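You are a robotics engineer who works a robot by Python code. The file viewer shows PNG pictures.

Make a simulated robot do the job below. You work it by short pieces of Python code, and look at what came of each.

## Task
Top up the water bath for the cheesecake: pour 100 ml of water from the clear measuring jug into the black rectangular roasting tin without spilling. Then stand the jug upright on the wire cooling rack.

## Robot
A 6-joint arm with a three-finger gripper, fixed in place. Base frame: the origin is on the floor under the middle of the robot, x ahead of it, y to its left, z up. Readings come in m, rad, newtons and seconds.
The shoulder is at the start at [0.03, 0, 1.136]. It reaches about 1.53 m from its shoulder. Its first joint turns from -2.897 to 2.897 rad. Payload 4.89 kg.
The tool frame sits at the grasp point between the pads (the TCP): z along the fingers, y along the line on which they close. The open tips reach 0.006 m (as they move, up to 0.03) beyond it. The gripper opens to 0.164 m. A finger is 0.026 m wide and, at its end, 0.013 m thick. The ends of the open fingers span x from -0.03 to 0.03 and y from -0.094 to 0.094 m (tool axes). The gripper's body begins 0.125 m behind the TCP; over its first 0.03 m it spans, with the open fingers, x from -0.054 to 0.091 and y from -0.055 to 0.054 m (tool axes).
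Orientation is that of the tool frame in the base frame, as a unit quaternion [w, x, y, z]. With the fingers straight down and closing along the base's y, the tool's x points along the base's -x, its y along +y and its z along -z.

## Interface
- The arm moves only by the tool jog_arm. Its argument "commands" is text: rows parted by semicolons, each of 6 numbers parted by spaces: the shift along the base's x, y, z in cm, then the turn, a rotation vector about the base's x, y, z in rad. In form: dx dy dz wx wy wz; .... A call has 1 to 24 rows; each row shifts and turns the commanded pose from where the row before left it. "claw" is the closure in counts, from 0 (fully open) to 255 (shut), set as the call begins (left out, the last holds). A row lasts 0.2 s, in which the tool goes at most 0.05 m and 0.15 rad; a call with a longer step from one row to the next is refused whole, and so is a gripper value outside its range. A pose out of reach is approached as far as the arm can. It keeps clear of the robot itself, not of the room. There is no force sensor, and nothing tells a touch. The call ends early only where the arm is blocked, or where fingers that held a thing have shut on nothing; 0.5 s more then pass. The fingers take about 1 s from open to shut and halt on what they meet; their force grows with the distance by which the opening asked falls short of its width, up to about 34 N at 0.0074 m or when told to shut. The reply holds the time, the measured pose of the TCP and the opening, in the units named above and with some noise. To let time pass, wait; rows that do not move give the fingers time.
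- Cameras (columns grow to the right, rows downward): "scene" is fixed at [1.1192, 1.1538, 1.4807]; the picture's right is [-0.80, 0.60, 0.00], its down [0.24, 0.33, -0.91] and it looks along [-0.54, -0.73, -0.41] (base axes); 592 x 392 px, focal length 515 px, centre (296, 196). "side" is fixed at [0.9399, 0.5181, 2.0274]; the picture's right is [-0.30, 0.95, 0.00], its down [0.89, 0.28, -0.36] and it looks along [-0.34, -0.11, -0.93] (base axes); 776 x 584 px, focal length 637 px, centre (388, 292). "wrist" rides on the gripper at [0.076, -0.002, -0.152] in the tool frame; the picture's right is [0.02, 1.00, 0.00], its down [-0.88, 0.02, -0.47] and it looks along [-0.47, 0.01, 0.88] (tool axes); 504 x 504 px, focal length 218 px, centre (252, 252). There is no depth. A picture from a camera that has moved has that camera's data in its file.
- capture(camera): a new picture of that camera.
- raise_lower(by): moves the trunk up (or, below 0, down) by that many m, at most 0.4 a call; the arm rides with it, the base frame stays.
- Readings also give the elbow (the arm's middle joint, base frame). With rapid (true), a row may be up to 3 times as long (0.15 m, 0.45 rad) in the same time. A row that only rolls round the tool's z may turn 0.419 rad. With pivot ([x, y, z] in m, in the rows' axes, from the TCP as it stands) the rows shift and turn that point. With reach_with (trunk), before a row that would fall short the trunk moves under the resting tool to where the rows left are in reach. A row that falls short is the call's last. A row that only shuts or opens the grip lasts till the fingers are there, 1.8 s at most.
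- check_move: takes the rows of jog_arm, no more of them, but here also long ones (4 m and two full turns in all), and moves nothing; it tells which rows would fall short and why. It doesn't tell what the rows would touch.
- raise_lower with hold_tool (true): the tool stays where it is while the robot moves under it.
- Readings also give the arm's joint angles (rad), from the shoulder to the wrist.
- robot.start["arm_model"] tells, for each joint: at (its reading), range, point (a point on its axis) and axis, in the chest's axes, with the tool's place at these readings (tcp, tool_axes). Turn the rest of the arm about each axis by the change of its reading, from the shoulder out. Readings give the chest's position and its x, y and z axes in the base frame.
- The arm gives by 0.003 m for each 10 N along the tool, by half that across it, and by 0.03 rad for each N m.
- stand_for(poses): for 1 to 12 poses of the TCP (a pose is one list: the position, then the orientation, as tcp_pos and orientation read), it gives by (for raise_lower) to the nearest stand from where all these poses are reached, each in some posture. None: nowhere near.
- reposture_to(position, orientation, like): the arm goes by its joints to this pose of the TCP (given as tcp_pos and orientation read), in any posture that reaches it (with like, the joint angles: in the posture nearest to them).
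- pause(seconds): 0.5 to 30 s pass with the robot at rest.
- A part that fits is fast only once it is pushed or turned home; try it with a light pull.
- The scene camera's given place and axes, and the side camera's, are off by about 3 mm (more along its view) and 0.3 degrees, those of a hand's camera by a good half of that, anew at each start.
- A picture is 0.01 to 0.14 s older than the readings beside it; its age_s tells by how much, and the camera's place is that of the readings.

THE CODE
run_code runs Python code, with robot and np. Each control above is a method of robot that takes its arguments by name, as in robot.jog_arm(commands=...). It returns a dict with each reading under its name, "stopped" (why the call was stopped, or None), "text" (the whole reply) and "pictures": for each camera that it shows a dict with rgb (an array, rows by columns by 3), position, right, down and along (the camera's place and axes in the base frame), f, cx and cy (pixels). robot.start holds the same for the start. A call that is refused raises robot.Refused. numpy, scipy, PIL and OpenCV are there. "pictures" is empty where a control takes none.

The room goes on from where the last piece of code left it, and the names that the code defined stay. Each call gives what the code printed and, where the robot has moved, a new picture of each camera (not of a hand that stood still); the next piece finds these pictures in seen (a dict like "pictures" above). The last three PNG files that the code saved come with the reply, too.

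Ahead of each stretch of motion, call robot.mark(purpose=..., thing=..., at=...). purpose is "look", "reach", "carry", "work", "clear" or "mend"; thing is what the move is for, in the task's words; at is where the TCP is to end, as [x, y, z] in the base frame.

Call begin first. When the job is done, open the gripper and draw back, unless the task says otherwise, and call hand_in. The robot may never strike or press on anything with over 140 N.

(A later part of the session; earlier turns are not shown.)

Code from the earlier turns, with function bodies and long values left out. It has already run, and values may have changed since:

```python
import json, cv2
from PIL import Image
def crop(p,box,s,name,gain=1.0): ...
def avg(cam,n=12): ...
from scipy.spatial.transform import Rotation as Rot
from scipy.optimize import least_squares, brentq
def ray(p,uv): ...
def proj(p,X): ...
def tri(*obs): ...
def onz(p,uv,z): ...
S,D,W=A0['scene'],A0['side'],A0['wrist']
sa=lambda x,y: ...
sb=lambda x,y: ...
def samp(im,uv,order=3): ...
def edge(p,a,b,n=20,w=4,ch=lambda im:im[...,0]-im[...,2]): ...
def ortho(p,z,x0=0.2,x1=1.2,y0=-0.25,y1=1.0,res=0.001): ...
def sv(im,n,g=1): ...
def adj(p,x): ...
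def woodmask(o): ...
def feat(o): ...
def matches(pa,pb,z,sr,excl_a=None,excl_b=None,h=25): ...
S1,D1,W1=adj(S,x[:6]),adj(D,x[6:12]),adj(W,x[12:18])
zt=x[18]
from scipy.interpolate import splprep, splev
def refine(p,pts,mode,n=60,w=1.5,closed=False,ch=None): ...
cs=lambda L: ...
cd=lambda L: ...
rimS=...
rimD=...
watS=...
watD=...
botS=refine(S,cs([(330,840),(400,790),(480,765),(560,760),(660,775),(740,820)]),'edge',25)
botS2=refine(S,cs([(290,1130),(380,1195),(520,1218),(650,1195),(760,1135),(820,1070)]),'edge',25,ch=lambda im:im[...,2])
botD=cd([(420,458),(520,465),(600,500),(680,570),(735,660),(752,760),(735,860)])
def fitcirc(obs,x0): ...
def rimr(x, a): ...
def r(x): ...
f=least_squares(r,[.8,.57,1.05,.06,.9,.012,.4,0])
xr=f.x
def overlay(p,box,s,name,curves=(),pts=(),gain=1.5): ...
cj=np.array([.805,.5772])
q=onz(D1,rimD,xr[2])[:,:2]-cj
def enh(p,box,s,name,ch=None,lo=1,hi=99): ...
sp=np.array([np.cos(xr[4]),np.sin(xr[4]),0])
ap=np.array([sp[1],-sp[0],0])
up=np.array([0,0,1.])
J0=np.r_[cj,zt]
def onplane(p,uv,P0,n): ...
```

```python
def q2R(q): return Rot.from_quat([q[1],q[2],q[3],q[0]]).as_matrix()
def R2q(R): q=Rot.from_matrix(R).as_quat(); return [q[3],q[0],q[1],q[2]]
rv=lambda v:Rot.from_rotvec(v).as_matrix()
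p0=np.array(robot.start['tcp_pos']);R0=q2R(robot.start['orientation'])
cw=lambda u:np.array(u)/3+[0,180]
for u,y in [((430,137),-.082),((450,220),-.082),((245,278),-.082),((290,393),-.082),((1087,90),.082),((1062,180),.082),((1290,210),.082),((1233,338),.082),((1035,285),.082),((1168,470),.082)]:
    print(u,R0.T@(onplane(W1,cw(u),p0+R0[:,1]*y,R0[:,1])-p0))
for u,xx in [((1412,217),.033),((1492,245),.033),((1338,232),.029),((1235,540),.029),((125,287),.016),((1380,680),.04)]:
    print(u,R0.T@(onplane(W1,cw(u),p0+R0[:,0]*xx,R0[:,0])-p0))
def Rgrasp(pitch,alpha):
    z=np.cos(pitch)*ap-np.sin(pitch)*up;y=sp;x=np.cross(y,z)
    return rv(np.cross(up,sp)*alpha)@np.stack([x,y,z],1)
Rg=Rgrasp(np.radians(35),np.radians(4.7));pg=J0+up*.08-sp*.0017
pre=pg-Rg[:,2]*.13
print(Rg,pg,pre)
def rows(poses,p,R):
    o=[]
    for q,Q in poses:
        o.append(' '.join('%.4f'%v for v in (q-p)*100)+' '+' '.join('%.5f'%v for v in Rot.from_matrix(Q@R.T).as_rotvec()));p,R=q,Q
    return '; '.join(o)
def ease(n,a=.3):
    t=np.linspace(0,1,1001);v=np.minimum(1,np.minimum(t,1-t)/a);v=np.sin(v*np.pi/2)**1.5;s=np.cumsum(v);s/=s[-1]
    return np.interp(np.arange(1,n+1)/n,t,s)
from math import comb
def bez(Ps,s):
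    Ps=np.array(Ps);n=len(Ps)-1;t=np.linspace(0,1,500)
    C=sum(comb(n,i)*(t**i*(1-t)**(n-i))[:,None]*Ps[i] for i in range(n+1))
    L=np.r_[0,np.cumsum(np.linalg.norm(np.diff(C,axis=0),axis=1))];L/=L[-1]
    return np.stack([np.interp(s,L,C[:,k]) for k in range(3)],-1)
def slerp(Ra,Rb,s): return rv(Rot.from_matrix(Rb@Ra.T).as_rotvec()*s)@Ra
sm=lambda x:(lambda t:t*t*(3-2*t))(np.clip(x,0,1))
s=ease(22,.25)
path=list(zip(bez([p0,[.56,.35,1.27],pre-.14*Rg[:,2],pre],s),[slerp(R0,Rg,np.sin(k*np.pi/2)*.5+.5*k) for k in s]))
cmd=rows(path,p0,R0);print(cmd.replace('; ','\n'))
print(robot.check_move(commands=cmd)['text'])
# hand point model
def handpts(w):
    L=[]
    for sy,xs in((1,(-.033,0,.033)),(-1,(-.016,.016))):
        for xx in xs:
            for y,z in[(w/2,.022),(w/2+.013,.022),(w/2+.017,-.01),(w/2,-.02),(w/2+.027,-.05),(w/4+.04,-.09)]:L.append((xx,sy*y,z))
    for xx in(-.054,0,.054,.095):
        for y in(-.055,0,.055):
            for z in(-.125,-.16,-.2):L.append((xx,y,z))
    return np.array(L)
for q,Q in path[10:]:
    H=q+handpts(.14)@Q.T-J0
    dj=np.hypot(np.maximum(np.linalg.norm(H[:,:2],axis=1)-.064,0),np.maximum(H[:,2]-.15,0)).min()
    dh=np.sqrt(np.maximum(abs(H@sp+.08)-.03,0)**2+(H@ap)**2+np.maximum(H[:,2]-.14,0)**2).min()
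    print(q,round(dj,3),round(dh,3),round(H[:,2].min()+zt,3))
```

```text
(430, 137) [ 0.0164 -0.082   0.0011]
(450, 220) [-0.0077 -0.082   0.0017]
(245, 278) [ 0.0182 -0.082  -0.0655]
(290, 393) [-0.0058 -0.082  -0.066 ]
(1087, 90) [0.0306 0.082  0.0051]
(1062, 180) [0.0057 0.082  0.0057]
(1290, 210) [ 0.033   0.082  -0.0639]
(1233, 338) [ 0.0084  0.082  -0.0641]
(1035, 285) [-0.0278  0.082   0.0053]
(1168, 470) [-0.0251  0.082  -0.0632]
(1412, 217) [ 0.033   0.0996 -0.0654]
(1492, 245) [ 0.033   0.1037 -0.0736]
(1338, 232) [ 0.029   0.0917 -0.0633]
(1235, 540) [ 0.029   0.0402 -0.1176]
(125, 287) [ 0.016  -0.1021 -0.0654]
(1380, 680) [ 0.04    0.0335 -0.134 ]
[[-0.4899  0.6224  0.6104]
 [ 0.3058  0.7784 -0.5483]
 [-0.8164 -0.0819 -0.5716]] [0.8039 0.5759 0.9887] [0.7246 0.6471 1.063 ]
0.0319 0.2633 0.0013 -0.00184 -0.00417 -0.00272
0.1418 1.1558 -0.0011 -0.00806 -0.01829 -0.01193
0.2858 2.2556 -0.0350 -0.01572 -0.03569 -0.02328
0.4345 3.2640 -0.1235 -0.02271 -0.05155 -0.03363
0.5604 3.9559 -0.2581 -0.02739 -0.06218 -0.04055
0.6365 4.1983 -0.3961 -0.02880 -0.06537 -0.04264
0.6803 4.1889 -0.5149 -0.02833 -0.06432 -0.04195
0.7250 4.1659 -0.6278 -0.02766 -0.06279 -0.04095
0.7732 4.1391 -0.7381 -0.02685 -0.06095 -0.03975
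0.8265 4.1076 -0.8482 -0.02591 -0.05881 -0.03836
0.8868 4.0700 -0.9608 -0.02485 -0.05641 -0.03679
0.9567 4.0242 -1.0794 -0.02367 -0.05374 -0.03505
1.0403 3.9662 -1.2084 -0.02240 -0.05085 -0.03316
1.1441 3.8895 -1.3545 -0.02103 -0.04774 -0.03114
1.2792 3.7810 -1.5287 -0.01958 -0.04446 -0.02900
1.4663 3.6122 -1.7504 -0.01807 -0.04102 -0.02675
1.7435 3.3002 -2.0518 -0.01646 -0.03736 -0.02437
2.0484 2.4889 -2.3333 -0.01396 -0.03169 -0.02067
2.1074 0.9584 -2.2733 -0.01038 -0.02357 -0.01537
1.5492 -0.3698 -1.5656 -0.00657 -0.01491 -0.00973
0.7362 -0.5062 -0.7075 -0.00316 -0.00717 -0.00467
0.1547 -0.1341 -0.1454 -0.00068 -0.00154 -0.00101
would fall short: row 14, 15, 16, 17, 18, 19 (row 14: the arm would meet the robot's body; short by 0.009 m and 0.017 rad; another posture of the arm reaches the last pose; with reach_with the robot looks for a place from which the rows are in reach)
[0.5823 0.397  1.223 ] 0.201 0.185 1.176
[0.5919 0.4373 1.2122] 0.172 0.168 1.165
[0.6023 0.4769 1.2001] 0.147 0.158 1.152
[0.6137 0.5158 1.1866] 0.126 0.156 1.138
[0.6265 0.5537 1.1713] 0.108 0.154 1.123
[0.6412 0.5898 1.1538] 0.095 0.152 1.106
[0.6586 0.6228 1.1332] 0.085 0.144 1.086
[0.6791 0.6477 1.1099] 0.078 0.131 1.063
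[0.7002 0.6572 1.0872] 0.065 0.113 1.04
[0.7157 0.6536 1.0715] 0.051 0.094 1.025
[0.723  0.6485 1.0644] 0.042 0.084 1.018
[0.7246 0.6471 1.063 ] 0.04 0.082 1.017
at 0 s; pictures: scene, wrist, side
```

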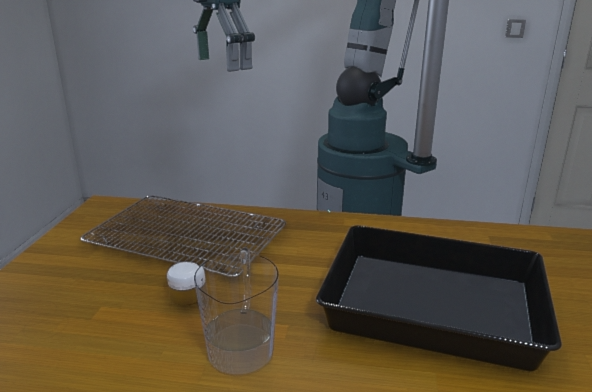

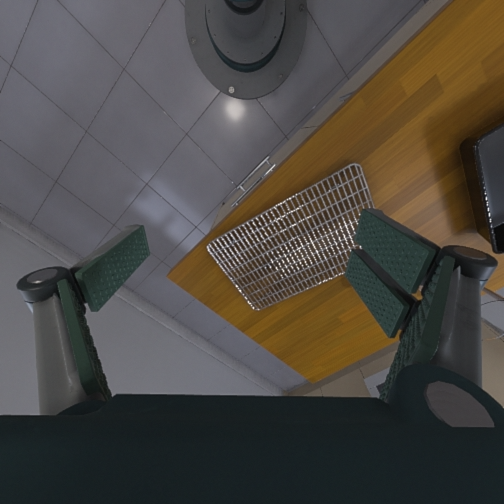

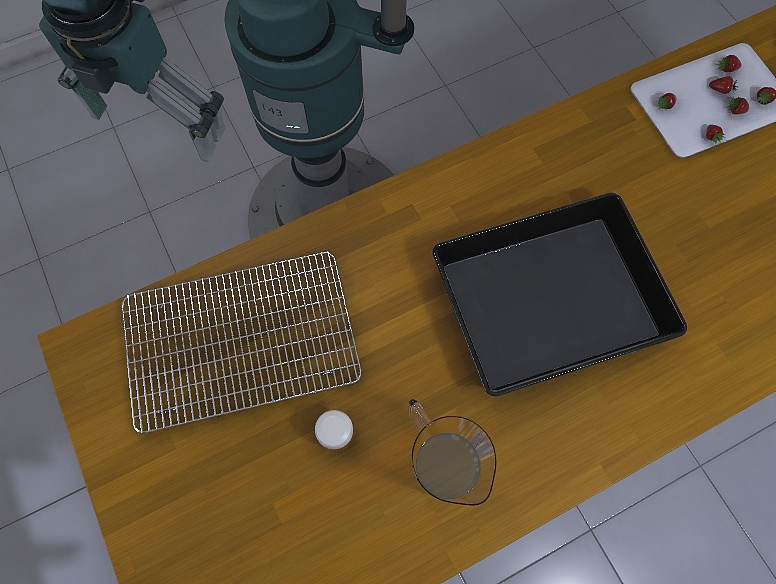

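```python
print('mast',tri((S1,(422,160)),(D1,(393,28))))
def ik(p,R,zc=1.1358):
    w=p-.297*R[:,2];d=w-[.0312,-.001,zc];az=np.arctan2(d[1],d[0]);r=np.hypot(d[0],d[1]);L=np.hypot(r,d[2])
    a,b=.5928,.644;el=np.arctan2(d[2],r)
    up_=el+np.arccos((a*a+L*L-b*b)/(2*a*L));fp=el-np.arccos((b*b+L*L-a*a)/(2*b*L))+np.arctan2(.1485,.6266)
    f=np.array([np.cos(fp)*np.cos(az),np.cos(fp)*np.sin(az),np.sin(fp)]);l=np.array([-np.sin(az),np.cos(az),0]);u=np.cross(f,l)
    j5=np.arccos(f@R[:,2]);j4=np.arctan2(R[:,2]@l,-R[:,2]@u);ax=np.cross(f,R[:,2]);j6=np.arctan2(ax@R[:,0],ax@R[:,1])
    return w,np.degrees([az,np.pi/2-up_,fp,j4,j5,j6]).round(1)
print(ik(p0,R0))
for i,(q,Q) in enumerate(path): print(i+1,*ik(q,Q))
def chk(poses,p=None,R=None): return robot.check_move(commands=rows(poses,p0 if p is None else p,R0 if R is None else R))['text']
import time
for r_,z in [(.6,1.3),(.7,1.3),(.8,1.3),(.9,1.3),(.6,1.15),(.7,1.15),(.8,1.15),(.9,1.15)]:
    t=time.time()
    ps=[(np.array([.03+r_*np.cos(a),r_*np.sin(a),z-.297]),rv([0,0,a])@R0) for a in np.radians(np.arange(30,100,3))]
    print(r_,z,chk(ps),round(time.time()-t,1))
crop(S1,(300,0,470,220),5,'a.png',1.7)
```

```text
mast (array([-0.0354,  0.218 ,  0.952 ]), [array([ 0.04, -0.01]), array([-0.04,  0.04])])
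(array([0.5225, 0.0394, 1.565 ]), array([  4.7, -13. ,   0. ,   0. ,  90. ,   4.6]))
1 [0.5216 0.0426 1.565 ] [  5.1 -13.1   0.   -0.1  89.8   5.1]
2 [0.5176 0.0566 1.5649] [  6.8 -13.4   0.1  -0.7  88.9   7.5]
3 [0.51   0.0841 1.5641] [ 10.1 -13.7   0.1  -2.1  87.1  12.2]
4 [0.4995 0.1243 1.5613] [ 15.  -13.8  -0.2  -4.5  84.7  19.2]
5 [0.4877 0.1735 1.5556] [ 20.9 -13.2  -0.8  -8.   82.   27.9]
6 [0.4764 0.2263 1.547 ] [ 27.  -11.8  -1.9 -12.4  79.8  37.2]
7 [0.4667 0.2794 1.5358] [ 32.8  -9.6  -3.3 -17.   78.2  46.3]
8 [0.4586 0.3325 1.5223] [ 38.   -6.7  -5.  -21.7  77.3  55. ]
9 [0.4525 0.3853 1.5068] [ 42.5  -3.2  -6.7 -26.2  77.   63.2]
10 [0.4483 0.4377 1.4893] [ 46.4   0.7  -8.5 -30.4  77.4  70.6]
11 [0.4461 0.4895 1.4702] [ 49.8   5.  -10.1 -34.3  78.3  77.1]
12 [0.4461 0.5404 1.4495] [ 52.5   9.5 -11.5 -37.7  79.5  82.9]
13 [0.4483 0.5903 1.4274] [ 54.8  14.2 -12.8 -40.7  81.   87.8]
14 [0.4528 0.6388 1.4038] [ 56.6  19.  -13.7 -43.3  82.7  92. ]
15 [0.4598 0.6855 1.3787] [ 58.   23.8 -14.4 -45.6  84.4  95.4]
16 [0.4698 0.7298 1.3518] [ 59.   28.7 -14.8 -47.6  86.2  98.1]
17 [0.4835 0.7702 1.3225] [ 59.6  33.6 -15.1 -49.5  87.6 100.2]
18 [0.5012 0.8013 1.2915] [ 59.6  38.1 -15.5 -51.1  88.6 101.8]
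19 [0.5205 0.8155 1.2629] [ 59.1  41.4 -16.2 -52.5  88.6 102.9]
20 [0.5349 0.8147 1.2435] [ 58.3  42.9 -17.1 -53.4  88.  103.7]
21 [0.5418 0.811  1.2346] [ 57.8  43.4 -17.7 -54.   87.6 104.2]
22 [0.5433 0.81   1.2328] [ 57.7  43.5 -17.8 -54.1  87.5 104.3]
0.6 1.3 would fall short: row 12, 13, 14, 15, 16, 17, 18, 19, 20, 21, 22, 23, 24 (row 12: the arm would meet the robot's body; short by 0.008 m and 0.017 rad; no clear posture reaches the last pose from here; with reach_with the robot looks for a place from which the rows are in reach) 0.9
0.7 1.3 would fall short: row 10, 11, 12, 13, 14, 15, 16, 17, 18, 19, 20, 21, 22, 23, 24 (row 10: the arm would meet the robot's body; short by 0.016 m and 0.017 rad; no clear posture reaches the last pose from here; with reach_with the robot looks for a place from which the rows are in reach) 1.1
0.8 1.3 would fall short: row 15, 16, 17, 18, 19, 20, 21, 22, 23, 24 (row 15: the arm would meet the robot's body; short by 0.045 m and 0.052 rad; no clear posture reaches the last pose from here; with reach_with the robot looks for a place from which the rows are in reach) 1.0
0.9 1.3 would fall short: row 20, 21, 22, 23, 24 (row 20: the arm would meet the robot's body; short by 0.006 m and 0.0 rad; no clear posture reaches the last pose from here; with reach_with the robot looks for a place from which the rows are in reach) 0.6
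0.6 1.15 would fall short: row 15, 16, 17, 18, 19, 20, 21, 22, 23, 24 (row 15: the arm would meet the robot's body; short by 0.025 m and 0.035 rad; no clear posture reaches the last pose from here; it does with the tool turned by [-0.087, 0.524, 0.0] rad about the base axes; with reach_with the robot looks for a place from which the rows are in reach) 0.7
0.7 1.15 would fall short: row 20, 21, 22, 23, 24 (row 20: the arm would meet the robot's body; short by 0.032 m and 0.052 rad; no clear posture reaches the last pose from here; it does with the tool turned by [-0.087, 0.524, 0.0] rad about the base axes; with reach_with the robot looks for a place from which the rows are in reach) 0.6
0.8 1.15 would fall short: row 21, 22, 23, 24 (row 21: the arm would meet the robot's body; short by 0.04 m and 0.052 rad; no clear posture reaches the last pose from here; with reach_with the robot looks for a place from which the rows are in reach) 0.6
0.9 1.15 would fall short: row 21, 22, 23, 24 (row 21: the arm would meet the robot's body; short by 0.045 m and 0.052 rad; no clear posture reaches the last pose from here; with reach_with the robot looks for a place from which the rows are in reach) 0.6
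at 0 s; pictures: scene, wrist, side, a.png
```

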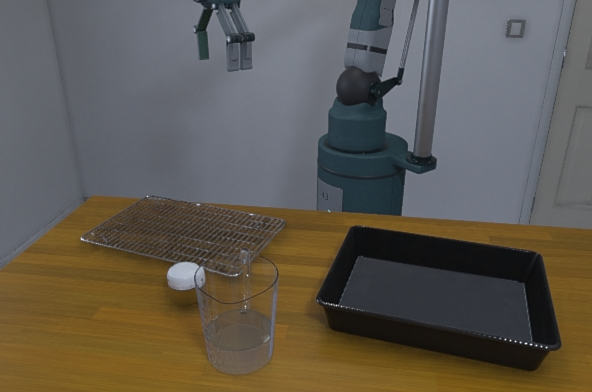

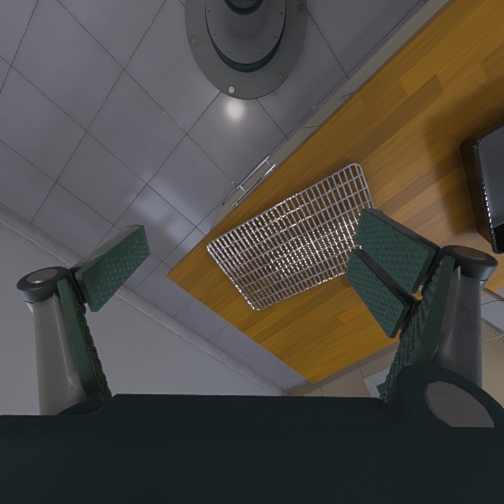

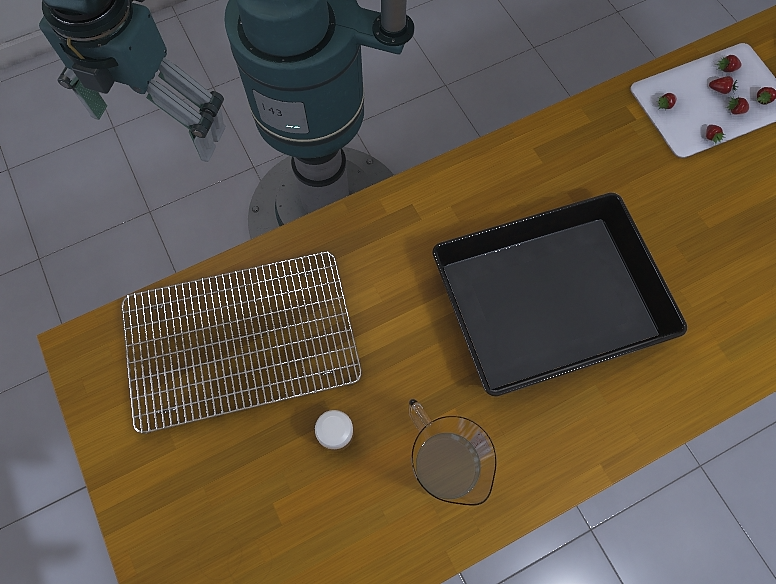

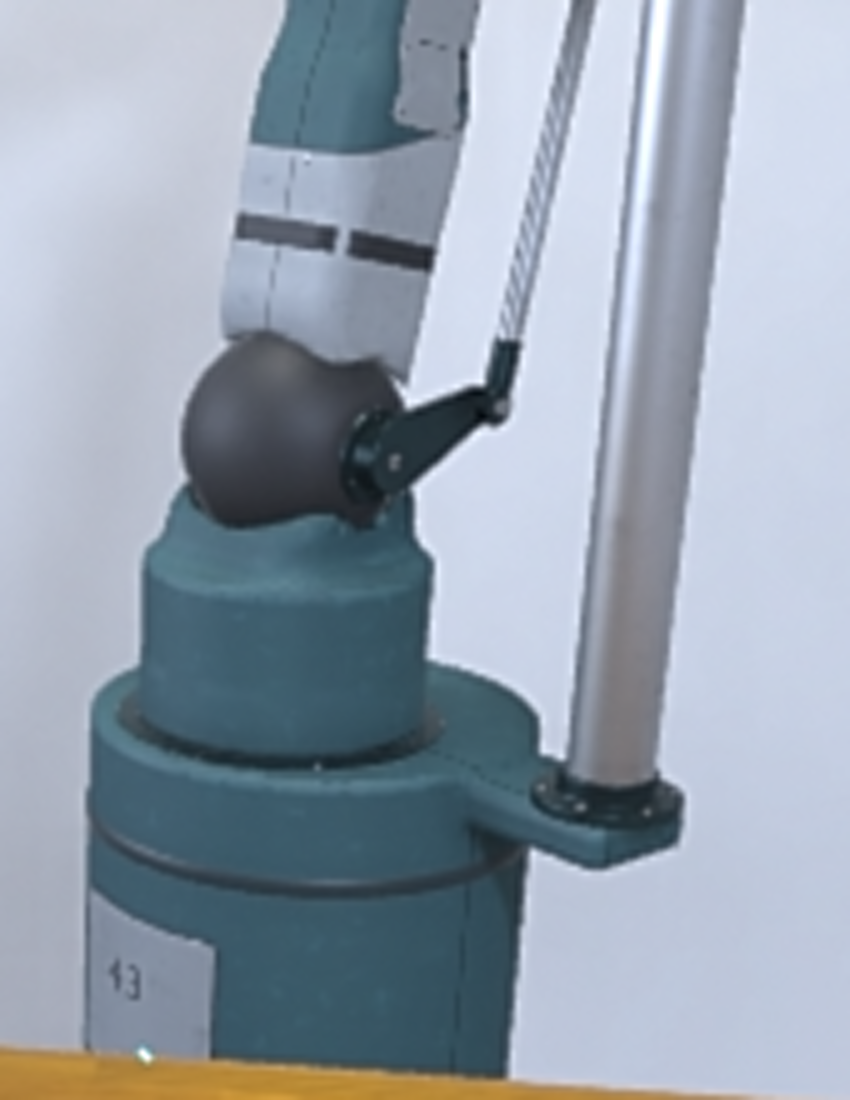

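```python
def Rj(phi,th): return rv([0,0,phi])@rv([0,th,0])
RJ0=Rj(xr[4],0);tJ=RJ0.T@(pg-J0);RJt=RJ0.T@Rg;lipJ=np.array([.0725,0,.15])
def tool_from(P,phi,th,ref):
    R=Rj(np.radians(phi),np.radians(th));return np.array(P)+R@(tJ-ref),R@RJt
tinc=np.array([.457,.678,0]);tu=np.array([-.573,.819,0]);tv=np.array([.819,.573,0])
s=ease(22,.25)
path=list(zip(bez([p0,[.80,.40,1.24],pre-.09*Rg[:,2],pre],s),[slerp(R0,Rg,np.sin(k*np.pi/2)*.3+.7*k) for k in s]))
print(chk(path))
def clear(q,Q,w=.14):
    H=q+handpts(w)@Q.T-J0
    dj=np.hypot(np.maximum(np.linalg.norm(H[:,:2],axis=1)-.064,0),np.maximum(H[:,2]-.15,0)).min()
    dh=np.sqrt(np.maximum(abs(H@sp+.08)-.03,0)**2+(H@ap)**2+np.maximum(H[:,2]-.14,0)**2).min()
    return round(dj,3),round(dh,3),round(H[:,2].min()+zt,3)
for q,Q in path[6:]:print(q,*clear(q,Q),*ik(q,Q))
O=np.zeros(3)
for phi in (110,125):
    L=tinc+up*1.025
    seq=path[3::3]+[(pg,Rg),tool_from(J0+up*.1,51,0,O),tool_from([.70,.56,1.01],80,0,O),tool_from([.60,.55,1.03],phi-10,20,O),tool_from(L+up*.06,phi,50,lipJ),tool_from(L,phi,65,lipJ),tool_from(L,phi,80,lipJ),tool_from(L+up*.06,phi,50,lipJ),tool_from([.60,.45,1.03],phi-10,10,O),tool_from([.70,.16,.99],75,0,O),tool_from([.70,.16,.925],75,0,O)]
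    print(phi,chk(seq))
    for q,Q in seq[7:]:print(q,*ik(q,Q))
```

```text
every row is in reach
[0.624  0.2006 1.2487] 0.316 0.288 1.211 [0.5468 0.2434 1.5323] [ 25.4  -4.2  -4.3 -14.4  75.9  38. ]
[0.6415 0.2382 1.2423] 0.279 0.25 1.202 [0.5497 0.2914 1.5197] [ 29.4  -1.3  -5.6 -18.7  74.3  45.5]
[0.6572 0.2764 1.2349] 0.24 0.211 1.192 [0.5518 0.3403 1.5052] [ 33.2   1.8  -6.9 -23.   73.3  52.8]
[0.6708 0.3152 1.2266] 0.2 0.174 1.182 [0.5531 0.3898 1.4889] [ 36.8   5.2  -8.3 -27.3  73.   59.9]
[0.6825 0.3545 1.2173] 0.163 0.142 1.171 [0.5534 0.4397 1.4709] [ 40.2   8.7  -9.6 -31.4  73.3  66.7]
[0.692 0.394 1.207] 0.128 0.116 1.16 [0.5528 0.4897 1.4513] [ 43.2  12.5 -10.8 -35.3  74.2  73. ]
[0.6994 0.4337 1.1954] 0.099 0.101 1.148 [0.5513 0.5396 1.4301] [ 46.1  16.4 -11.9 -38.8  75.5  78.7]
[0.7048 0.4733 1.1827] 0.077 0.094 1.134 [0.5489 0.5891 1.4074] [ 48.7  20.4 -12.8 -41.9  77.3  84. ]
[0.7081 0.5126 1.1684] 0.061 0.091 1.12 [0.5455 0.638  1.383 ] [ 51.2  24.5 -13.6 -44.7  79.4  88.6]
[0.7096 0.5514 1.1525] 0.047 0.098 1.104 [0.5413 0.6859 1.3569] [ 53.4  28.7 -14.3 -47.1  81.7  92.8]
[0.7095 0.589  1.1342] 0.041 0.098 1.086 [0.5365 0.7321 1.3286] [ 55.4  33.  -14.9 -49.2  84.   96.5]
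[0.7089 0.6224 1.1137] 0.05 0.102 1.066 [0.5322 0.7731 1.2989] [ 57.1  37.1 -15.4 -51.   86.2  99.5]
[0.7101 0.6459 1.092 ] 0.057 0.101 1.045 [0.531  0.8025 1.2698] [ 58.1  40.6 -16.1 -52.3  87.6 101.9]
[0.7167 0.6523 1.0727] 0.05 0.093 1.026 [0.5362 0.8128 1.2455] [ 58.2  42.7 -17.  -53.3  87.8 103.5]
[0.7231 0.6484 1.0645] 0.042 0.084 1.018 [0.5419 0.8109 1.2348] [ 57.8  43.4 -17.7 -53.9  87.6 104.2]
[0.7246 0.6471 1.063 ] 0.04 0.082 1.017 [0.5433 0.81   1.2328] [ 57.7  43.5 -17.8 -54.1  87.5 104.3]
110 would fall short: row 11, 12, 13, 14, 15, 16, 17 (row 11: the arm would meet the robot's body; short by 0.052 m and 0.244 rad; another posture of the arm reaches the last pose; with reach_with the robot looks for a place from which the rows are in reach)
[0.8039 0.5759 0.9887] [0.6226 0.7387 1.1585] [ 51.4  46.6 -23.4 -56.4  79.4 105.5]
[0.8039 0.5759 1.0887] [0.6236 0.7398 1.2585] [ 51.4  41.3 -16.7 -55.5  83.4 100.1]
[0.6997 0.5583 1.09  ] [0.4625 0.6143 1.2598] [ 55.   25.5 -26.3 -63.6  58.3  96.1]
[0.5955 0.5754 1.1058] [0.3436 0.6032 1.2605] [ 62.7  20.  -28.8 -68.8  58.7  77.5]
[0.4917 0.5828 1.0968] [0.2155 0.6302 1.1953] [ 73.7  23.3 -35.5 -77.5  73.7  62.8]
[0.4894 0.5889 1.0627] [0.2062 0.6558 1.1218] [ 75.1  30.8 -41.  -82.3  81.3  57.1]
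[0.485  0.6011 1.0859] [0.1984 0.6773 1.1017] [ 76.2  33.7 -41.6 -87.   88.8  46. ]
[0.4917 0.5828 1.0968] [0.2155 0.6302 1.1953] [ 73.7  23.3 -35.5 -77.5  73.7  62.8]
[0.5979 0.462  1.1091] [0.3508 0.4624 1.2739] [ 55.4   9.6 -30.6 -70.8  46.5  84.4]
[0.6996 0.1584 1.07  ] [0.4682 0.2348 1.2398] [ 28.4   7.  -35.4 -76.9  37.8  99. ]
[0.6996 0.1584 1.005 ] [0.4682 0.2348 1.1748] [ 28.4  13.7 -43.1 -86.9  36.7 111.6]
125 would fall short: row 11, 12, 13, 14, 15, 16, 17 (row 11: the arm would meet the robot's body; short by 0.066 m and 0.419 rad; another posture of the arm reaches the last pose; with reach_with the robot looks for a place from which the rows are in reach)
[0.8039 0.5759 0.9887] [0.6226 0.7387 1.1585] [ 51.4  46.6 -23.4 -56.4  79.4 105.5]
[0.8039 0.5759 1.0887] [0.6236 0.7398 1.2585] [ 51.4  41.3 -16.7 -55.5  83.4 100.1]
[0.6997 0.5583 1.09  ] [0.4625 0.6143 1.2598] [ 55.   25.5 -26.3 -63.6  58.3  96.1]
[0.5891 0.5734 1.1058] [0.3385 0.535  1.2605] [ 60.2  15.1 -30.7 -75.2  43.7  73.8]
[0.5151 0.595  1.0968] [0.2361 0.5693 1.1953] [ 70.2  19.6 -37.5 -88.6  58.8  62.8]
[0.5114 0.6003 1.0627] [0.2204 0.5917 1.1218] [ 72.3  27.3 -43.8 -95.   68.1  59.6]
[0.5039 0.611  1.0859] [0.2073 0.6104 1.1017] [ 73.9  30.  -44.9 -99.4  76.4  49.9]
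[0.5151 0.595  1.0968] [0.2361 0.5693 1.1953] [ 70.2  19.6 -37.5 -88.6  58.8  62.8]
[0.5948 0.4611 1.1091] [0.3561 0.3974 1.2739] [ 50.8   5.4 -31.3 -75.7  30.2  77.7]
[0.6996 0.1584 1.07  ] [0.4682 0.2348 1.2398] [ 28.4   7.  -35.4 -76.9  37.8  99. ]
[0.6996 0.1584 1.005 ] [0.4682 0.2348 1.1748] [ 28.4  13.7 -43.1 -86.9  36.7 111.6]
at 0 s; pictures: scene, wrist, side
```

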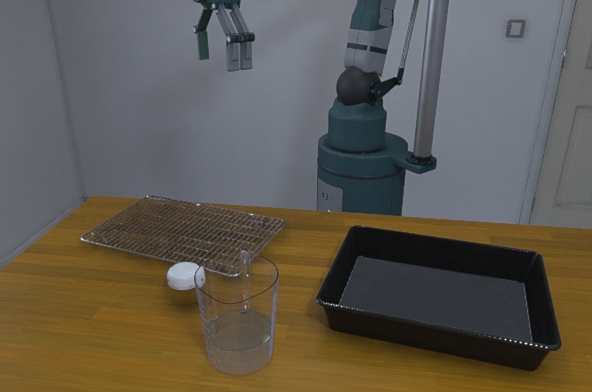

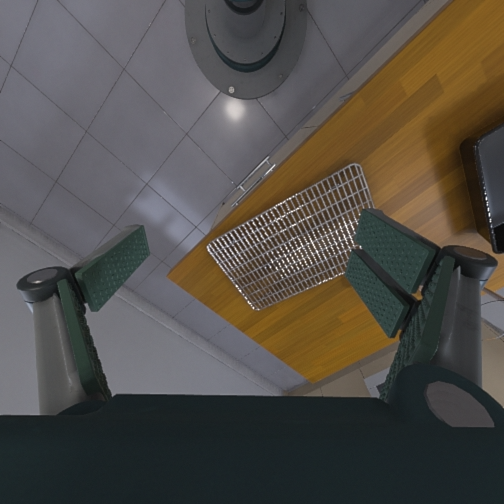

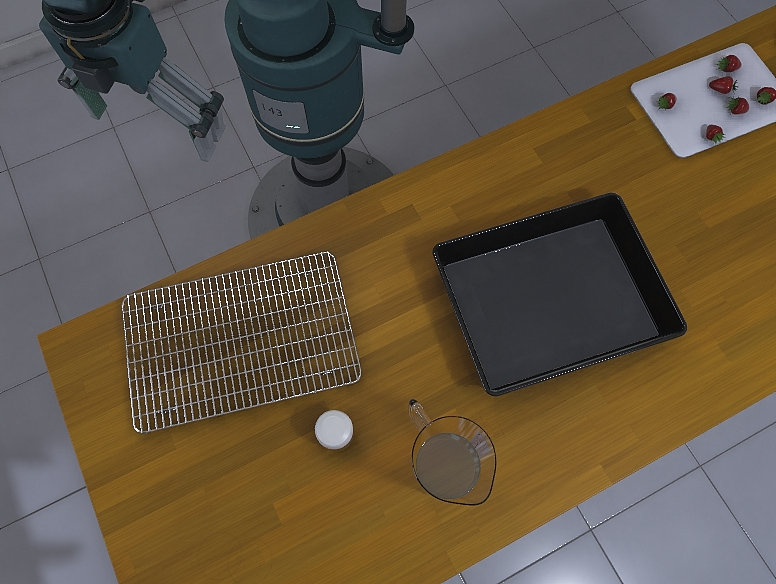

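```python
import re
rs=[.5,.55,.6,.65,.7,.75,.8];zs=[1.08,1.12,1.16,1.2,1.24,1.28];azs=np.r_[30,np.arange(50,96,2)]
LIM=np.zeros((len(zs),len(rs)))
for i,z in enumerate(zs):
    for j,r_ in enumerate(rs):
        ps=[]
        for a in np.radians(azs):
            Q=rv([0,0,a])@rv([0,-.3,0])@R0;ps.append((np.array([.03+r_*np.cos(a),r_*np.sin(a),z])+.297*Q[:,2],Q))
        m=re.search(r'short: row (\d+)',chk(ps));LIM[i,j]=azs[int(m.group(1))-1]-2 if m else 95
print(rs);print(np.c_[zs,LIM])
from scipy.interpolate import RegularGridInterpolator
lim=RegularGridInterpolator((zs,rs),LIM,bounds_error=False,fill_value=None)
def marg(q,Q):
    w,a=ik(q,Q);return round(float(lim((w[2],min(.8,np.hypot(w[0]-.03,w[1])))))-a[0],1)
for phi in (125,140,155,170):
    L=tinc+up*1.025-tu*.03+tv*.02
    print(phi)
    for q,Q in [tool_from(L+up*.1-Rj(np.radians(phi),0)[:,0]*.04,phi-15,30,lipJ),tool_from(L+up*.05,phi,50,lipJ),tool_from(L,phi,62,lipJ),tool_from(L,phi,75,lipJ)]:print(q,*ik(q,Q),marg(q,Q))
```

```text
[0.5, 0.55, 0.6, 0.65, 0.7, 0.75, 0.8]
[[ 1.08 28.   28.   86.   86.   86.   86.   86.  ]
 [ 1.12 28.   74.   80.   84.   86.   86.   86.  ]
 [ 1.16 56.   58.   66.   74.   82.   86.   86.  ]
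 [ 1.2  56.   56.   56.   60.   70.   80.   86.  ]
 [ 1.24 66.   58.   56.   56.   58.   70.   80.  ]
 [ 1.28 78.   68.   58.   56.   56.   60.   72.  ]]
125
[0.5475 0.5389 1.1015] [0.2857 0.5468 1.2415] [ 65.1  15.5 -32.9 -75.7  56.8  72.6] -9.0
[0.5487 0.5819 1.0868] [0.2696 0.5562 1.1853] [ 66.8  20.5 -38.4 -91.3  56.1  64. ] -6.5
[0.546  0.5857 1.0577] [0.257  0.5743 1.125 ] [ 68.6  26.8 -43.6 -96.8  63.9  61.9] 11.2
[0.5404 0.5938 1.0786] [0.2449 0.5915 1.109 ] [  70.2   29.   -44.5 -100.2   71.5   53.6] 13.2
140
[0.5781 0.5579 1.1015] [0.3232 0.4978 1.2415] [ 59.7  13.5 -33.6 -85.   39.9  69.6] -2.6
[0.5682 0.5998 1.0868] [0.3053 0.5028 1.1853] [  61.4   18.2  -39.6 -107.6   40.7   69. ] -3.3
[0.5646 0.6028 1.0577] [0.2884 0.517  1.125 ] [  63.6   24.4  -45.5 -114.4   50.7   68.5] 11.9
[0.5571 0.6091 1.0786] [0.2723 0.5304 1.109 ] [  65.6   26.3  -46.8 -117.3   59.3   60.7] 9.2
155
[0.6029 0.5842 1.1015] [0.3722 0.4601 1.2415] [ 53.5  13.2 -33.7 -97.7  22.3  70.6] 3.8
[0.5824 0.6221 1.0868] [0.3536 0.4603 1.1853] [  55.1   17.4  -39.9 -134.6   26.7   84.8] 2.4
[0.5782 0.624  1.0577] [0.3335 0.4697 1.125 ] [  57.3   23.2  -46.3 -139.4   39.3   81.9] 15.8
[0.5693 0.6282 1.0786] [0.3145 0.4785 1.109 ] [  59.4   24.8  -48.  -140.2   48.8   73. ] 4.7
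170
[0.6199 0.616  1.1015] [0.4292 0.4365 1.2415] [  47.7   14.6  -33.3 -142.3    6.4  104.3] 8.8
[0.5903 0.6473 1.0868] [0.4112 0.4318 1.1853] [ 48.7  18.4 -39.5 175.8  20.2 123.5] 9.6
[0.5857 0.6481 1.0577] [0.3894 0.4357 1.125 ] [  50.6   23.5  -46.  -174.    33.1  105.1] 23.2
[0.5761 0.6498 1.0786] [0.3688 0.4393 1.109 ] [  52.5   24.6  -48.1 -169.6   42.7   91.5] 10.8
at 0 s; pictures: scene, wrist, side
```

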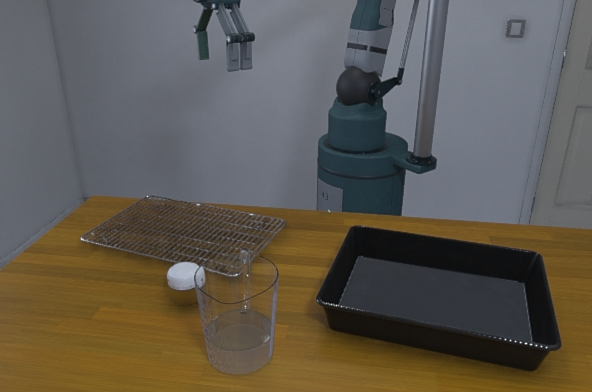

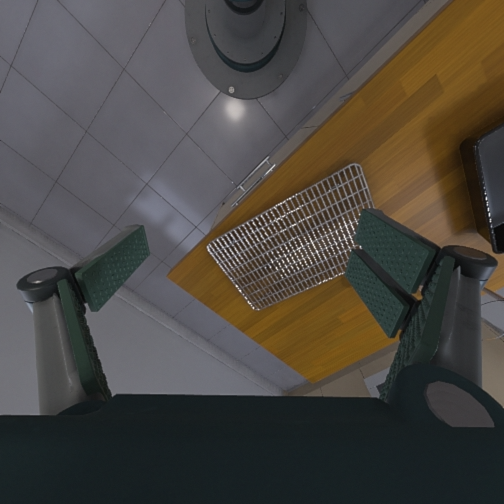

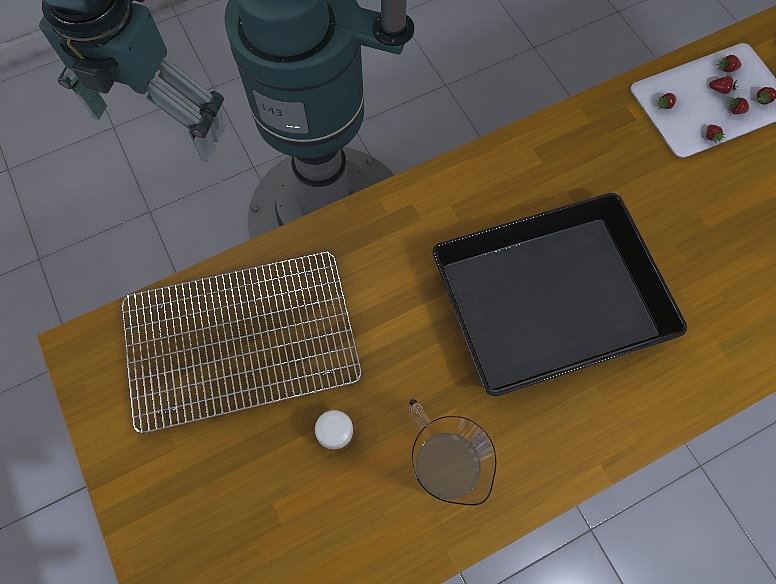

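```python
GJ=np.array([0,0,.08])
aa=np.linspace(0,2*np.pi,36,endpoint=False)
jugpts=np.vstack([np.c_[r_*np.cos(aa),r_*np.sin(aa),0*aa+h] for r_,h in[(.051,0),(.054,.04),(.057,.08),(.06,.12),(.063,.15)]]+[[(.074,0,.15),(-.11,0,.135),(-.11,0,.035)]])
def tinclear(H):
    u=abs((H-tinc)@tu)-.181;v=abs((H-tinc)@tv)-.141
    d=np.where((u<0)&(v<0),-np.maximum(u,v),np.hypot(np.maximum(u,0),np.maximum(v,0)))
    return round(np.hypot(np.maximum(d-.008,0),np.maximum(H[:,2]-.979,0)).min(),3)
def jug_of(q,Q): R=Q@RJt.T;return q-R@tJ,R
def report(path):
    for q,Q in path:
        o,R=jug_of(q,Q)
        print(q,ik(q,Q)[1],'marg',marg(q,Q),'tilt',np.degrees(np.arccos(R[2,2])).round(1),'clr',tinclear(o+jugpts@R.T),tinclear(q+handpts(.118)@Q.T))
PHI=100;L=tinc+up*1.025-tu*.02+tv*.025
Rp=Rj(np.radians(PHI),np.radians(52));Ge=L+up*.04+Rp@(GJ-lipJ)
s=ease(24,.3);Gs=bez([J0+GJ,J0+GJ+up*.13,[.70,.58,1.10],Ge],s)
carry=[tool_from(g,np.degrees(xr[4])+(PHI-np.degrees(xr[4]))*sm((k-.05)/.95),52*sm((k-.2)/.8),GJ) for g,k in zip(Gs,s)]
report(carry)
back=[tool_from(L,PHI,65,lipJ),tool_from(L,PHI,75,lipJ),carry[-1],tool_from([.62,.55,1.09],90,25,GJ),tool_from([.70,.40,1.09],80,0,GJ),tool_from([.70,.16,1.05],70,0,GJ),tool_from([.70,.16,1.005],70,0,GJ)]
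report(back)
print(chk(path[3::3]+[(pg,Rg)]+carry[5::3]+back))
```

```text
[0.8039 0.5759 0.9895] [ 51.4  46.5 -23.3 -56.4  79.5 105.4] marg 34.6 tilt 0.0 clr 0.069 0.01
[0.8039 0.5759 0.9934] [ 51.4  46.3 -23.1 -56.4  79.6 105.2] marg 34.6 tilt 0.0 clr 0.07 0.014
[0.8036 0.5759 1.0012] [ 51.4  45.8 -22.6 -56.3  79.9 104.8] marg 34.6 tilt 0.0 clr 0.071 0.021
[0.8025 0.5759 1.0131] [ 51.4  45.1 -21.9 -56.2  80.3 104.2] marg 34.6 tilt 0.0 clr 0.07 0.033
[0.7996 0.576  1.0285] [ 51.6  43.9 -21.1 -56.2  80.4 103.4] marg 34.4 tilt 0.0 clr 0.067 0.049
[0.7935 0.5761 1.0461] [ 51.9  42.2 -20.5 -56.4  80.  102.4] marg 31.7 tilt 0.0 clr 0.064 0.064
[0.7825 0.5762 1.0631] [ 52.4  40.  -20.3 -56.7  78.9 101.3] marg 28.7 tilt 0.1 clr 0.053 0.078
[0.7669 0.5764 1.0764] [ 53.2  37.9 -20.4 -57.1  77.9  99.4] marg 25.6 tilt 1.2 clr 0.042 0.091
[0.7482 0.5766 1.0853] [ 54.3  36.  -20.8 -57.6  77.2  96.4] marg 22.9 tilt 3.7 clr 0.033 0.093
[0.7283 0.5768 1.0906] [ 55.4  34.4 -21.5 -58.2  76.8  92.7] marg 21.2 tilt 7.2 clr 0.03 0.089
[0.7079 0.5769 1.0933] [ 56.7  33.1 -22.3 -59.1  76.5  88.5] marg 19.9 tilt 11.6 clr 0.028 0.072
[0.6873 0.577  1.0944] [ 58.1  32.1 -23.4 -60.3  76.5  84. ] marg 19.3 tilt 16.5 clr 0.024 0.057
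[0.6667 0.577  1.0944] [ 59.5  31.2 -24.6 -61.9  76.7  79.5] marg 19.2 tilt 21.9 clr 0.022 0.048
[0.6462 0.5771 1.0936] [ 61.1  30.5 -26.  -63.8  77.   75.3] marg 19.0 tilt 27.4 clr 0.019 0.044
[0.6256 0.5771 1.0923] [ 62.8  30.  -27.6 -65.9  77.3  71.5] marg 16.1 tilt 32.9 clr 0.017 0.043
[0.605  0.5771 1.0906] [ 64.5  29.6 -29.2 -68.1  77.8  68.3] marg 14.1 tilt 38.0 clr 0.016 0.043
[0.5845 0.5771 1.0887] [ 66.3  29.3 -30.9 -70.2  78.4  65.8] marg 12.9 tilt 42.7 clr 0.016 0.046
[0.5644 0.5771 1.0866] [ 68.   29.  -32.4 -71.9  79.2  64. ] marg 10.7 tilt 46.6 clr 0.016 0.049
[0.546  0.577  1.0847] [ 69.5  28.8 -33.6 -73.   79.9  62.9] marg 9.0 tilt 49.4 clr 0.017 0.054
[0.5304 0.5769 1.083 ] [ 70.8  28.7 -34.4 -73.5  80.6  62.5] marg 7.8 tilt 51.0 clr 0.019 0.055
[0.5187 0.5768 1.0817] [ 71.7  28.6 -34.9 -73.5  81.2  62.5] marg 7.0 tilt 51.7 clr 0.021 0.053
[0.511  0.5767 1.0809] [ 72.3  28.5 -35.2 -73.4  81.6  62.7] marg 6.4 tilt 52.0 clr 0.023 0.053
[0.5073 0.5766 1.0805] [ 72.6  28.4 -35.3 -73.3  81.8  62.8] marg 6.1 tilt 52.0 clr 0.024 0.052
[0.5064 0.5766 1.0804] [ 72.7  28.4 -35.3 -73.2  81.9  62.9] marg 6.0 tilt 52.0 clr 0.024 0.052
[0.5054 0.5826 1.0627] [ 73.5  33.9 -38.5 -76.8  88.1  55.8] marg 12.4 tilt 65.0 clr 0.012 0.03
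[0.504  0.5904 1.0786] [ 74.1  35.8 -38.7 -80.   93.   47.9] marg 11.9 tilt 75.0 clr 0.031 0.044
[0.5064 0.5766 1.0804] [ 72.7  28.4 -35.3 -73.2  81.9  62.9] marg 6.0 tilt 52.0 clr 0.024 0.052
[0.62   0.5485 1.0907] [ 61.4  24.7 -29.2 -66.9  68.4  77.4] marg 2.2 tilt 25.0 clr 0.017 0.043
[0.6997 0.3983 1.09  ] [ 46.5  15.9 -30.5 -68.2  49.8  97.1] marg 9.9 tilt 0.0 clr 0.131 0.105
[0.6994 0.1584 1.05  ] [ 29.9  10.3 -37.5 -76.8  42.4 104. ] marg 30.0 tilt 0.0 clr 0.322 0.197
[0.6994 0.1584 1.005 ] [ 29.9  14.9 -42.7 -82.4  41.5 111.6] marg 26.4 tilt 0.0 clr 0.319 0.177
every row is in reach
at 0 s; pictures: scene, wrist, side
```

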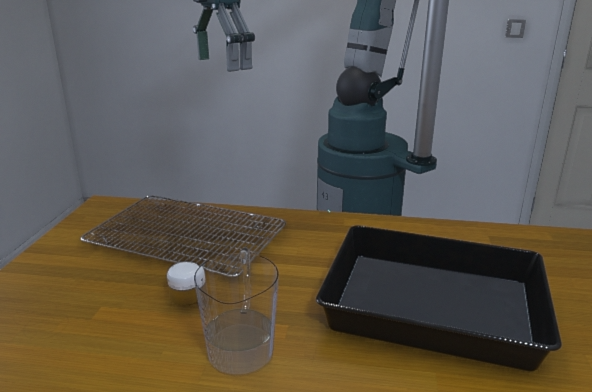

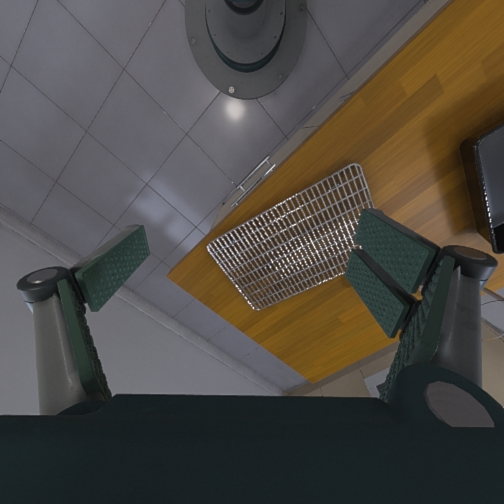

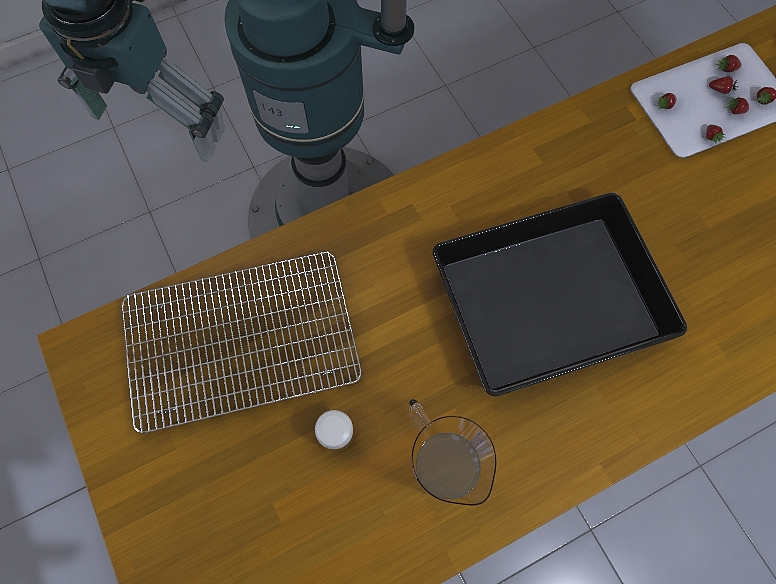

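```python
B0={c:avg(c,24) for c in ['scene','side']}
cur=[p0.copy(),R0.copy()]
def go(poses,**kw):
    global last,pm,Rm
    last=robot.jog_arm(commands=rows(poses,*cur),**kw)
    cur[0],cur[1]=poses[-1][0].copy(),poses[-1][1].copy()
    pm=np.array(last['tcp_pos']);Rm=q2R(last['orientation'])
    print('t',last['t'],'stopped',last['stopped'],'pos',pm,'err',pm-cur[0],Rot.from_matrix(Rm@cur[1].T).as_rotvec(),'w',last['width'],'j',last['joint angles'],last['chest position'])
    return last
robot.mark(purpose='reach',thing='clear measuring jug',at=pg.tolist())
go(path,claw=36)
A1={c:avg(c,16 if c=='wrist' else 3) for c in ['scene','side','wrist']}
crop(A1['wrist'],(0,0,504,504),3,'a.png',1.6)
crop(A1['scene'],(170,100,592,392),3,'b.png',1.6)
```

```text
t 4.8 stopped None pos [0.7233 0.6472 1.063 ] err [-0.0013  0.0001  0.    ] [-0.0026 -0.0009 -0.0003] w 0.1409 j [-1.007, 0.782, 0.0, 2.204, -0.956, 1.71, 1.567] [0.0012, -0.0011, 1.1358]
at 5 s; pictures: scene, wrist, side, a.png, b.png
```

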